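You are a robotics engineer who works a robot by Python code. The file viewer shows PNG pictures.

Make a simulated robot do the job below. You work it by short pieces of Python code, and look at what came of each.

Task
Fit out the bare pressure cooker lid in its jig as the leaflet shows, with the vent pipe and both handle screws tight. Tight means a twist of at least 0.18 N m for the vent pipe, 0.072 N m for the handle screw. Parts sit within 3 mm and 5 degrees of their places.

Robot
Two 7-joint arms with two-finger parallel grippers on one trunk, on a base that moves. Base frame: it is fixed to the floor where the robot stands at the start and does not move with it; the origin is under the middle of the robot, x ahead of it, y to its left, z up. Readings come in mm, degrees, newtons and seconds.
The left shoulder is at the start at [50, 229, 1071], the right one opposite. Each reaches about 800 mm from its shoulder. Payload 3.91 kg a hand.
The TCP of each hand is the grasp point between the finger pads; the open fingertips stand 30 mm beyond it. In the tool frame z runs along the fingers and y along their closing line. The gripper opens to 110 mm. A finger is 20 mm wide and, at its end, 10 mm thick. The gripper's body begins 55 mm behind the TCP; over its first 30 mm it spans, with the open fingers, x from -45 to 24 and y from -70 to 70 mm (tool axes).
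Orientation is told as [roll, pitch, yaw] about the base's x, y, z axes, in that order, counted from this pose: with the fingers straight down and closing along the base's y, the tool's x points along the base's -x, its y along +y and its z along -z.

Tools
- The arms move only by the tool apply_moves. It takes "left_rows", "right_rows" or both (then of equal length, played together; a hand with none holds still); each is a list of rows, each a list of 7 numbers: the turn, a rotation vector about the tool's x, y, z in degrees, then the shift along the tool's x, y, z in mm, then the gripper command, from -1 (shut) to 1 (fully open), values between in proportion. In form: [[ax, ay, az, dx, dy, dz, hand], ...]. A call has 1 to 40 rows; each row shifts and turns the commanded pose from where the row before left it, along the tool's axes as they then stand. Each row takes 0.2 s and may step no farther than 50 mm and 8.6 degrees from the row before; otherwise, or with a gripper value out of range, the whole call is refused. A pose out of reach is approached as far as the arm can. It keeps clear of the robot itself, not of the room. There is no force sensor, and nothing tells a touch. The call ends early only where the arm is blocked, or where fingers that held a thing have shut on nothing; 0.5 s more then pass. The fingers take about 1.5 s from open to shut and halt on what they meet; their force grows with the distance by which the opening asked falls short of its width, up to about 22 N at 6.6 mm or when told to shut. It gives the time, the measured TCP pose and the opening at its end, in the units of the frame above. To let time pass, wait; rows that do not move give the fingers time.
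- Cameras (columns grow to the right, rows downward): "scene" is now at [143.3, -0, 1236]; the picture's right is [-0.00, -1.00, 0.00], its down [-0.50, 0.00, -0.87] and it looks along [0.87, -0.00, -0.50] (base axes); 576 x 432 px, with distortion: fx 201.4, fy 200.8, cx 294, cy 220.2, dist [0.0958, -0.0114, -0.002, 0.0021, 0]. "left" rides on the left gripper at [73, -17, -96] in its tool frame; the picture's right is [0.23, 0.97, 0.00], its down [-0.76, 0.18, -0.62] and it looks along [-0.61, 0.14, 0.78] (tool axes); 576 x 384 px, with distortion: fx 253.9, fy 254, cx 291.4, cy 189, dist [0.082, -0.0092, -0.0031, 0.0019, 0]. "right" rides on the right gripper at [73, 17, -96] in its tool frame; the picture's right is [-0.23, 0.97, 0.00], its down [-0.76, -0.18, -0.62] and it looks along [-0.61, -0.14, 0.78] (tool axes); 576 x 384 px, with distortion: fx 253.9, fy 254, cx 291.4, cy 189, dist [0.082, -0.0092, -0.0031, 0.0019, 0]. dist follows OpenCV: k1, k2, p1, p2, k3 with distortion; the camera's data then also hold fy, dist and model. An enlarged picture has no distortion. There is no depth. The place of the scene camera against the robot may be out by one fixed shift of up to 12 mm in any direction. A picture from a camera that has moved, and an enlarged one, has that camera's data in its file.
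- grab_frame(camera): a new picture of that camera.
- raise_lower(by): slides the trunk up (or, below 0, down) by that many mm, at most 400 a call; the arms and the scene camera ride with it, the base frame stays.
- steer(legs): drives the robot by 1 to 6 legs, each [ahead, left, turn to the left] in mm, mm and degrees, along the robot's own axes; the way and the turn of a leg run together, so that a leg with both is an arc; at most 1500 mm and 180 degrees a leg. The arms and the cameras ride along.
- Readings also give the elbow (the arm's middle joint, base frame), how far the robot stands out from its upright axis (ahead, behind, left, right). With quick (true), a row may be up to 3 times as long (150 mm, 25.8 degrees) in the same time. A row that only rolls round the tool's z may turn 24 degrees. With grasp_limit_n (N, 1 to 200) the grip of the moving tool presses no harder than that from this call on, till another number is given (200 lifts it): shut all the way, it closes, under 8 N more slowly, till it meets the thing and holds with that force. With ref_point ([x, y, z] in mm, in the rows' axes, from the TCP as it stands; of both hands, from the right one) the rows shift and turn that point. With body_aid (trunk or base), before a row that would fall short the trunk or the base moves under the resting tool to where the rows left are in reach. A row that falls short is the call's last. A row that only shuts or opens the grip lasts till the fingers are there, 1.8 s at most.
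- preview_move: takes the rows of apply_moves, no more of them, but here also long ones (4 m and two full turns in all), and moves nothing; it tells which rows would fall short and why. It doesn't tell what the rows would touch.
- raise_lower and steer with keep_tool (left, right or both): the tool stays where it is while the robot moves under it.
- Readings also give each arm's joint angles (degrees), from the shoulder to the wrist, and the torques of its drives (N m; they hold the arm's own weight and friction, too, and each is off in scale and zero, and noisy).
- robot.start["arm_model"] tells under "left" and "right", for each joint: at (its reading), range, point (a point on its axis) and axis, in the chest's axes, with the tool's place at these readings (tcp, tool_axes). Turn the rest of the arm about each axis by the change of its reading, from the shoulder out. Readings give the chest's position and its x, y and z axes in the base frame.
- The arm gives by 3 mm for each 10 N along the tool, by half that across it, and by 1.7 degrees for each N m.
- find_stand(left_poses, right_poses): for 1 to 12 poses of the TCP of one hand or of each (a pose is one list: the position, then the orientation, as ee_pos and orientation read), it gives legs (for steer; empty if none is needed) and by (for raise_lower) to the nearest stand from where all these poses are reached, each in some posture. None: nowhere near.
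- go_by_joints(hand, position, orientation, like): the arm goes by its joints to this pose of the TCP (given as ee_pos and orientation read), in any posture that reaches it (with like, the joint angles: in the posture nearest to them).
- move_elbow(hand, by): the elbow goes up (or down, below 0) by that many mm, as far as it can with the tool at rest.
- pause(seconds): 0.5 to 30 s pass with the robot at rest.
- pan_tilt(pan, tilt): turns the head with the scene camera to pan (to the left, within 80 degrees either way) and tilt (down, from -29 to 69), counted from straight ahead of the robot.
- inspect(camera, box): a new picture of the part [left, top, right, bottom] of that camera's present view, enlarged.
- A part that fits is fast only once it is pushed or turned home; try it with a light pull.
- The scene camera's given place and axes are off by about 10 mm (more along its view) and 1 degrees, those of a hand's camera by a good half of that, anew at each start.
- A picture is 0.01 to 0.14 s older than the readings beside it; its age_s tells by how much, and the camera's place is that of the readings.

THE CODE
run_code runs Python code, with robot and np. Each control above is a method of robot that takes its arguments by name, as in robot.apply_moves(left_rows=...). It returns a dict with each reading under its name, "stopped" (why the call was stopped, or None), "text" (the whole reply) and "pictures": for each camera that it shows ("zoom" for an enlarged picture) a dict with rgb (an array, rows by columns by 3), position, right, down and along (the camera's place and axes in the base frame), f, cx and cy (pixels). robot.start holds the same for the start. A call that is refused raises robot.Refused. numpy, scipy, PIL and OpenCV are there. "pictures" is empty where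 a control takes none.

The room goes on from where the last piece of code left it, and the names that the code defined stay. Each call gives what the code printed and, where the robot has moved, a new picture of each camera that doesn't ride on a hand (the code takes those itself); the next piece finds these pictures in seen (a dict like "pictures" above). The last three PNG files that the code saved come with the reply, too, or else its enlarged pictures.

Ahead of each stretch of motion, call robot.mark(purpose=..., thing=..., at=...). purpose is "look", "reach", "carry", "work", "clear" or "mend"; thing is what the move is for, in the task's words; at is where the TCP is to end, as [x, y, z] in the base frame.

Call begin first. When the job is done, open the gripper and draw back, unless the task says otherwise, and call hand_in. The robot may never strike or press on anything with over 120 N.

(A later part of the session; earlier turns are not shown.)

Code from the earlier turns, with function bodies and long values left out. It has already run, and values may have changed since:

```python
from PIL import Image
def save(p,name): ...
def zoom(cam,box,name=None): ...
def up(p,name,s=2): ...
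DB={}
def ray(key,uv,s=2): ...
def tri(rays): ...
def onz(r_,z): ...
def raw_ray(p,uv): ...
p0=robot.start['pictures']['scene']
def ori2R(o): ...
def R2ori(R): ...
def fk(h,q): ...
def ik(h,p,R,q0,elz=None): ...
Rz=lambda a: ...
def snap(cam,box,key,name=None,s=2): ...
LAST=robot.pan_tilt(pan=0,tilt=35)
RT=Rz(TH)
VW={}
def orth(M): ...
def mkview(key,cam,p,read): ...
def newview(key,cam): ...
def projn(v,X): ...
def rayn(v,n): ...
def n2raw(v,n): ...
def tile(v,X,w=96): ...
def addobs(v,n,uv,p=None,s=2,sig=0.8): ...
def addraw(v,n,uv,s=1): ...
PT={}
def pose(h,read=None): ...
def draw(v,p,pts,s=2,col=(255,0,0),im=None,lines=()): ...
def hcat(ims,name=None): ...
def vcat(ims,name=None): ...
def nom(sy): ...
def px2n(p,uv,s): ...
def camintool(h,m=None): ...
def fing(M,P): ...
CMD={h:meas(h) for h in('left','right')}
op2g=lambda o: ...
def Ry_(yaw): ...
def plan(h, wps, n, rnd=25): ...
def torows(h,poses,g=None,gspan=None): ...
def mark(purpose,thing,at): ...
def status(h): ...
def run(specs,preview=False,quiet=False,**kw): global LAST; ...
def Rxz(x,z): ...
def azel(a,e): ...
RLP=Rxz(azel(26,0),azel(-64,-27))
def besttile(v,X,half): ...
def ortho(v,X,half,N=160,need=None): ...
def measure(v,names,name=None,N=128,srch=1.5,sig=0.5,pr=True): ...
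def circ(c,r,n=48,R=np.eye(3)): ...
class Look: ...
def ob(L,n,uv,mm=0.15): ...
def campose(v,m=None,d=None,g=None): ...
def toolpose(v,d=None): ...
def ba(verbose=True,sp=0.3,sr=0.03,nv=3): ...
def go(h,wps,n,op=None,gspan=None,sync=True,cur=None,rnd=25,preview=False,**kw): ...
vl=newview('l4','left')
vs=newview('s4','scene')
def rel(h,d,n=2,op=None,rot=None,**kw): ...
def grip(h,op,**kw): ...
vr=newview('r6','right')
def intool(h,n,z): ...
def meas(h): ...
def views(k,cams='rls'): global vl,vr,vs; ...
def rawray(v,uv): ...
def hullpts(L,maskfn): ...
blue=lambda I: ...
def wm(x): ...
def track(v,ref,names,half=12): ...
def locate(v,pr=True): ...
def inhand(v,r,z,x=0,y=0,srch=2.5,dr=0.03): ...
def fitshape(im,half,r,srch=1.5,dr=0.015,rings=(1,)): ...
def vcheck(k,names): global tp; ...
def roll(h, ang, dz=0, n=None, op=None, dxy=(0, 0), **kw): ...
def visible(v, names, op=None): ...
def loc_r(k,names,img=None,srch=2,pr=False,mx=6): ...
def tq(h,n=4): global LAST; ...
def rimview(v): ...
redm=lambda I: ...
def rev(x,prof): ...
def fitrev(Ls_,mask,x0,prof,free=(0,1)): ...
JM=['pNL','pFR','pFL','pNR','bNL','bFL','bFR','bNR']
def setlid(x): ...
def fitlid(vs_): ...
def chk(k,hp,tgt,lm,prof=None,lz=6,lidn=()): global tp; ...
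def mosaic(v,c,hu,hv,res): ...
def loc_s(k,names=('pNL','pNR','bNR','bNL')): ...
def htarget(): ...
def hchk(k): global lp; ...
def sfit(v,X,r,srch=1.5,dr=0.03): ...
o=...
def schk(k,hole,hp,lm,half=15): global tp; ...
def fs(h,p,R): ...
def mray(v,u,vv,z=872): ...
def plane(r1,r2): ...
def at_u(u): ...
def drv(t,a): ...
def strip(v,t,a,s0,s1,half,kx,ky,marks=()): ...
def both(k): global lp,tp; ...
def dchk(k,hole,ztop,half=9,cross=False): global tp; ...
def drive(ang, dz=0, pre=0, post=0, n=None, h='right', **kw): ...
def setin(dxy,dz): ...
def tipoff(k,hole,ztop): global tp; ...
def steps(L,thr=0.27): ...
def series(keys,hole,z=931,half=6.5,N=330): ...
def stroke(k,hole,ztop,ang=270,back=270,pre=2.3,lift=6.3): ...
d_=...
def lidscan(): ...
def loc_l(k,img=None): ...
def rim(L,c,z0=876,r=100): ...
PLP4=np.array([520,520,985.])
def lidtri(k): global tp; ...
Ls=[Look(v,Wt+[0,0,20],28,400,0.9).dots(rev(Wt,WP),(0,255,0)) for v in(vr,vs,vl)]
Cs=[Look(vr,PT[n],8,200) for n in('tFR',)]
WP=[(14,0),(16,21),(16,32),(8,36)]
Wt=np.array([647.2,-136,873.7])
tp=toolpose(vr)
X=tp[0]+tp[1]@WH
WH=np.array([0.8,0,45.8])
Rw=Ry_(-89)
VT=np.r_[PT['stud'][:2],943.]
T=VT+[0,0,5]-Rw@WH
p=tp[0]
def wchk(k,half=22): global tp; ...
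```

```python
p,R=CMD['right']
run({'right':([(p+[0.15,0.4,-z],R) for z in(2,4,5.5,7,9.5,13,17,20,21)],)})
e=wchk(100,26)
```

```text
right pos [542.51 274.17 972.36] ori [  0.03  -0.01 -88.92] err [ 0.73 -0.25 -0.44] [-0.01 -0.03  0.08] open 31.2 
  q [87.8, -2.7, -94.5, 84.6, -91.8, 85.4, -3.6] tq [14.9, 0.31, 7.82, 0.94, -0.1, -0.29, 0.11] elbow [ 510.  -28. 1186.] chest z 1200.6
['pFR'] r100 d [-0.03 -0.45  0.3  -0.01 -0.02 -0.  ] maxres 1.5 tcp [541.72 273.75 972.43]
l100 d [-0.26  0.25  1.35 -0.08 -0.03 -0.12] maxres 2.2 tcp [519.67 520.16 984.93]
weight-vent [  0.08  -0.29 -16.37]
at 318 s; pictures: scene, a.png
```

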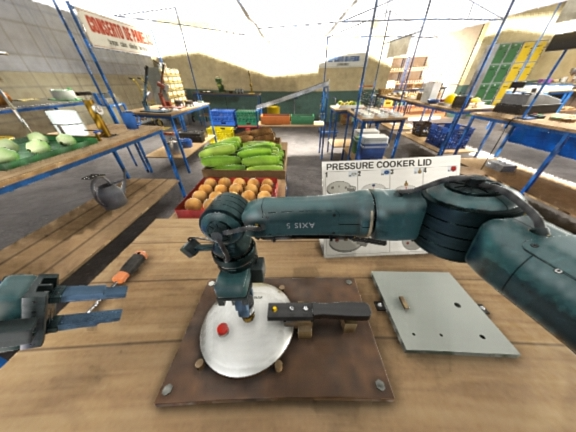

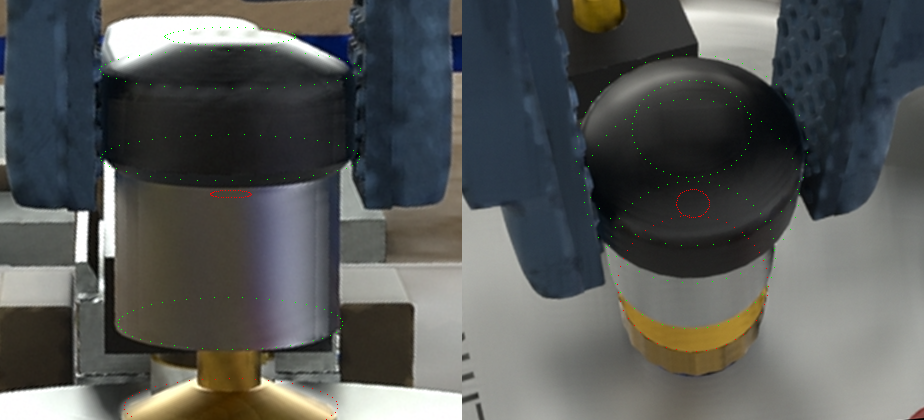

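```python
rel('right',[0,0,-3.5],3)
e=wchk(101,28)
snap('scene',[325,225,395,258],'leaf_end','b.png',1.5);
```

```text
right pos [542.38 273.98 968.24] ori [  0.06   0.   -88.92] err [ 0.6  -0.43 -1.06] [ 0.01 -0.06  0.08] open 31.2 
  q [87.5, -2.7, -94.8, 84.5, -92.0, 85.1, -3.6] tq [15.05, 1.07, 7.27, 0.99, -0.17, -0.25, 0.15] elbow [ 509.  -22. 1186.] chest z 1200.6
['pFR'] r101 d [-0.34 -0.24  0.19 -0.02 -0.02 -0.  ] maxres 1.1 tcp [541.8  273.35 968.5 ]
l101 d [-0.3   0.21  1.29 -0.08 -0.02 -0.11] maxres 2.1 tcp [519.64 520.12 984.97]
weight-vent [  0.19  -0.68 -20.3 ]
at 319 s; pictures: scene, a.png, b.png
```

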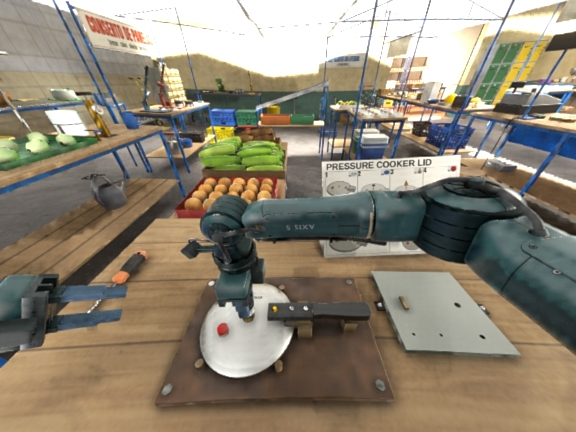

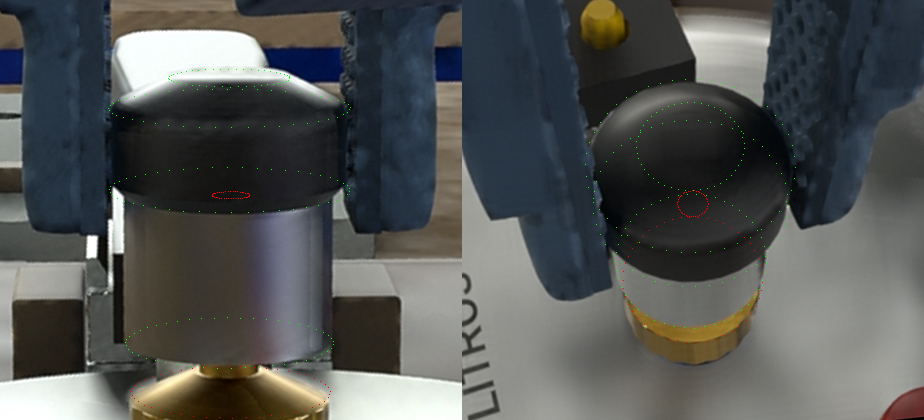

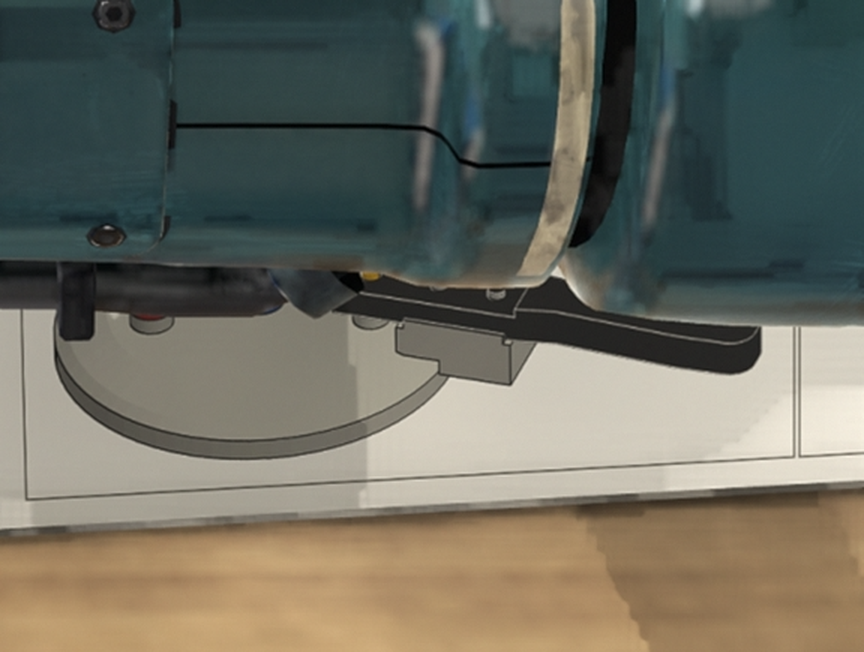

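```python
rel('right',[0,0.2,-3.0],3)
e=wchk(102,28)
```

```text
right pos [542.37 274.04 968.  ] ori [  0.13   0.08 -88.93] err [ 0.58 -0.57  1.7 ] [ 0.08 -0.13  0.07] open 31.2 
  q [87.5, -2.7, -94.8, 84.5, -92.1, 85.1, -3.6] tq [12.36, 0.48, 6.14, 0.87, -0.21, -0.42, 0.08] elbow [ 509.  -22. 1186.] chest z 1200.7
['pFR'] r102 d [-0.36 -0.35  0.25 -0.01 -0.03  0.  ] maxres 1.2 tcp [541.78 273.38 968.25]
l102 d [-0.27  0.24  1.32 -0.07 -0.01 -0.11] maxres 2.1 tcp [519.46 520.12 985.17]
weight-vent [  0.22  -0.59 -20.55]
at 320 s; pictures: scene, a.png
```

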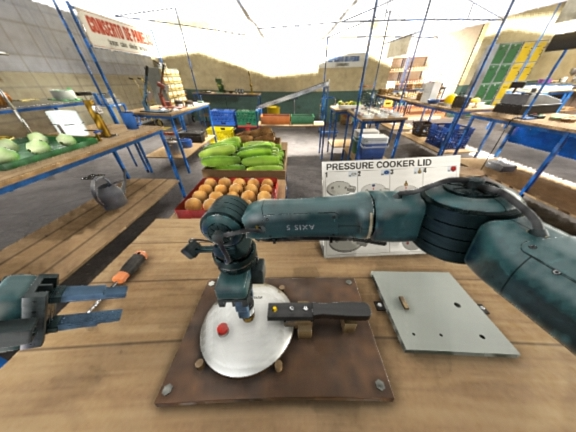

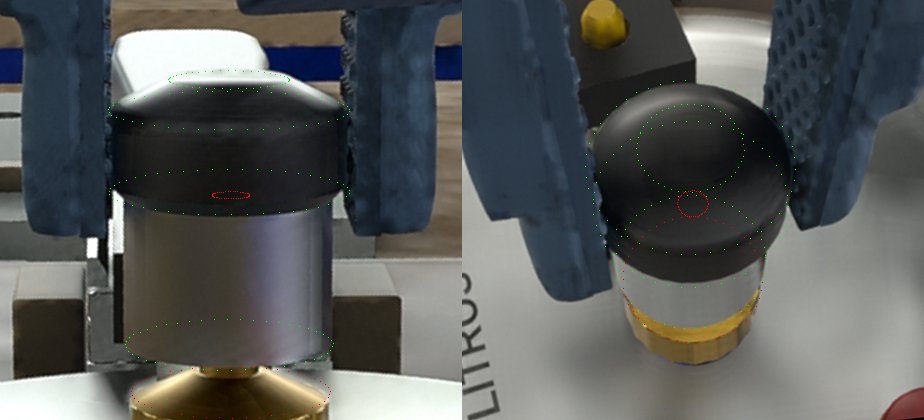

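```python
import glob
fs_=sorted(glob.glob('0*_zoom.png'))[:6];print(fs_,[Image.open(f_).size for f_ in fs_])
I=Image.open(fs_[3]).convert('RGB').crop((112,192,164,246)).resize((468,486),Image.BICUBIC)
J=Image.fromarray(DB['s1_jig']['rgb']).crop((548,38,576,76)).resize((358,486),Image.BICUBIC)
X=tri([ray('s1_jig',(1127,112)),raw_ray(p0,(218,205))])[0];X=RT.T@X;print(X)
o,d_=rawray(VW['s48'],(336,236));X=o+d_*(795-o[0])/d_[0];print(X)
hcat([I,J,Look(vl,X,40,486,1).im],'a.png')
```

```text
[] []
Traceback (most recent call last):
  File "code135", line 4, in <module>
    I=Image.open(fs_[3]).convert('RGB').crop((112,192,164,246)).resize((468,486),Image.BICUBIC)
                 ~~~^^^
IndexError: list index out of range
at 320 s; pictures: none, as the robot has not moved
```

```python
J=Image.fromarray(DB['s1_jig']['rgb']).crop((548,38,576,76)).resize((358,486),Image.BICUBIC)
o,d_=rawray(VW['s48'],(336,236));X=tri([(o,d_),rayn(VW['s1'],px2n(DB['s1_jig'],(1127,112),2))])[0];print(X)
hcat([J,Look(vl,X,30,486,1).im],'a.png')
```

```text
[827.18  25.53 904.95]
at 320 s; pictures: a.png
```

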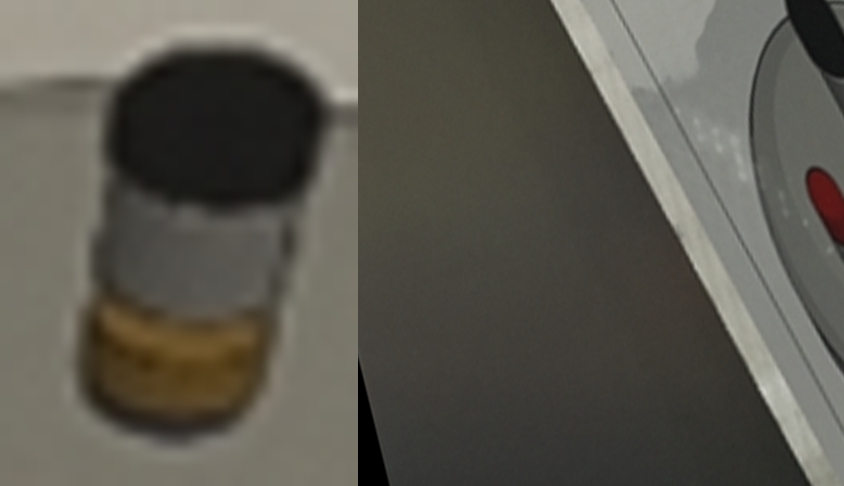

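```python
E=np.array([490,-60,1060.])
mark('clear','the pressure weight',E)
rel('right',[0,0,2.3],1,quiet=True)
grip('right',46,quiet=True)
CMD['right']=tp;CMD['left']=toolpose(vl)
SP=dict(right=(plan('right',[(tp[0]+[0,0,62],Ry_(-89)),(E,Ry_(-70))],17,22),op2g(70),(.2,.7)),left=(plan('left',[(PLP4+[-15,35,45],RLP)],17),op2g(70)))
run(SP)
loc_s(103,('pNL','pNR','bNL','bNR'));loc_l(103)
for n,z,r in(('h1',930.15,3.551),('h2',930.15,3.551),('pinb',932.2,3)): print(n,sfit(vs,np.r_[PT[n][:2],z],r,2,.015))
Xw=VT-[0,0,20.5]
A=Look(vs,[543,195,905],115,480,1.7);B=Look(vl,[535,275,925],42,480,1.2).dots(rev(Xw,WP),(0,255,0))
hcat([A.im,B.im],'a.png')
hcat([Look(vs,[790,-40,915],55,400,2).im,Look(vs,Xw+[0,0,10],34,400,1).dots(rev(Xw,WP),(0,255,0)).im],'b.png')
```

```text
right pos [ 489.51  -59.41 1061.39] ori [ -0.06  -0.12 -70.24] err [-0.49  0.59  1.39] [-0.13  0.01 -0.24] open 70.5 
  q [95.1, 63.3, -84.3, 130.1, -81.7, 96.4, -42.3] tq [9.72, -0.03, 6.47, -0.01, -0.16, -0.18, 0.08] elbow [ 356. -328. 1217.] chest z 1200.3
left pos [ 505.44  555.28 1030.03] ori [  63.05    0.1  -153.83] err [0.44 0.28 0.03] [-0.   -0.11  0.17] open 69.7 
  q [72.2, 103.8, -91.7, 107.3, -21.5, 55.4, -6.0] tq [2.65, 3.42, 6.37, 0.25, 0.79, 0.32, 0.09] elbow [ 148.  706. 1217.] chest z 1200.3
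l103 d [-1.44  0.31  1.03 -0.03 -0.01 -0.05] maxres 1.3 tcp [ 504.73  555.25 1030.14]
h1 [0.02 0.17 3.56]
h2 [-0.07  0.08  3.55]
pinb [ 0.07 -0.    3.04]
at 324 s; pictures: scene, a.png, b.png
```

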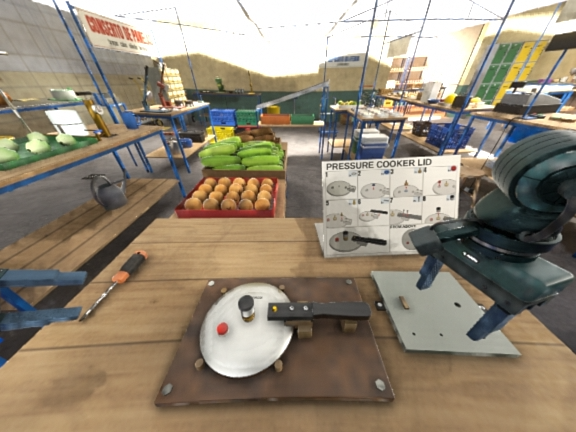

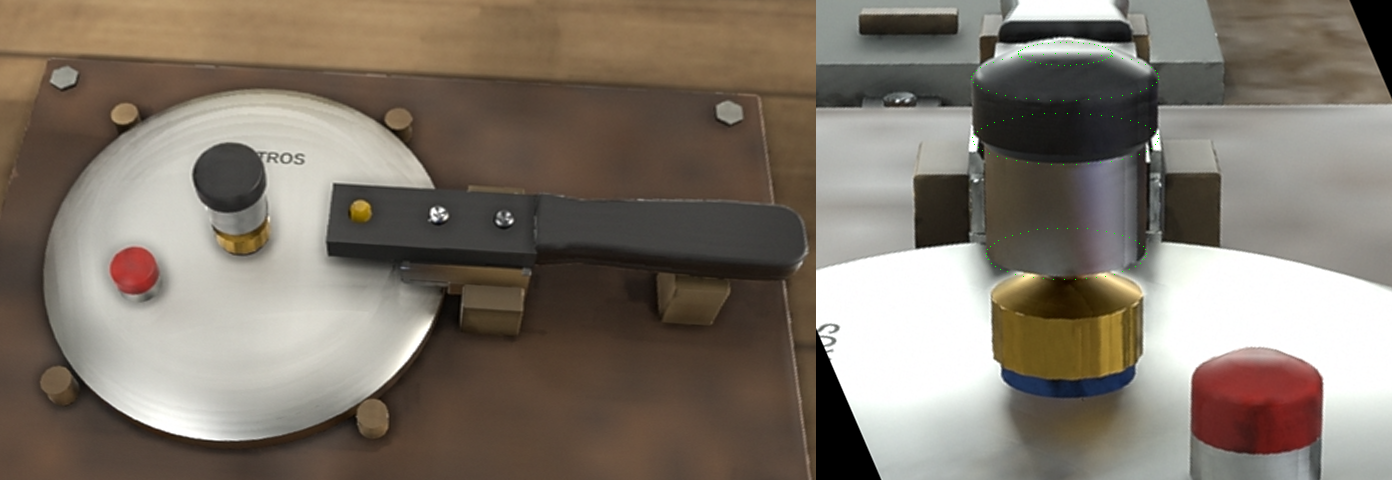

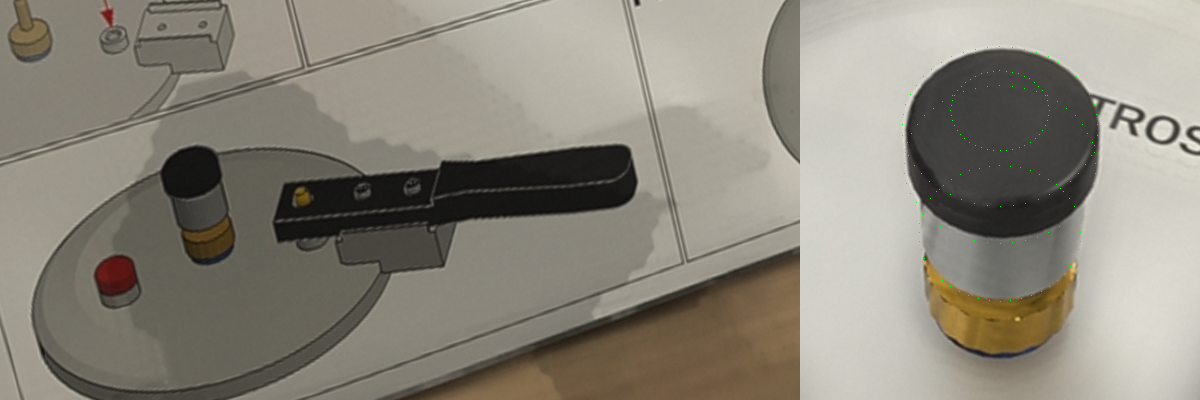

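Request:
hand_in()

```text
Handed in.
```

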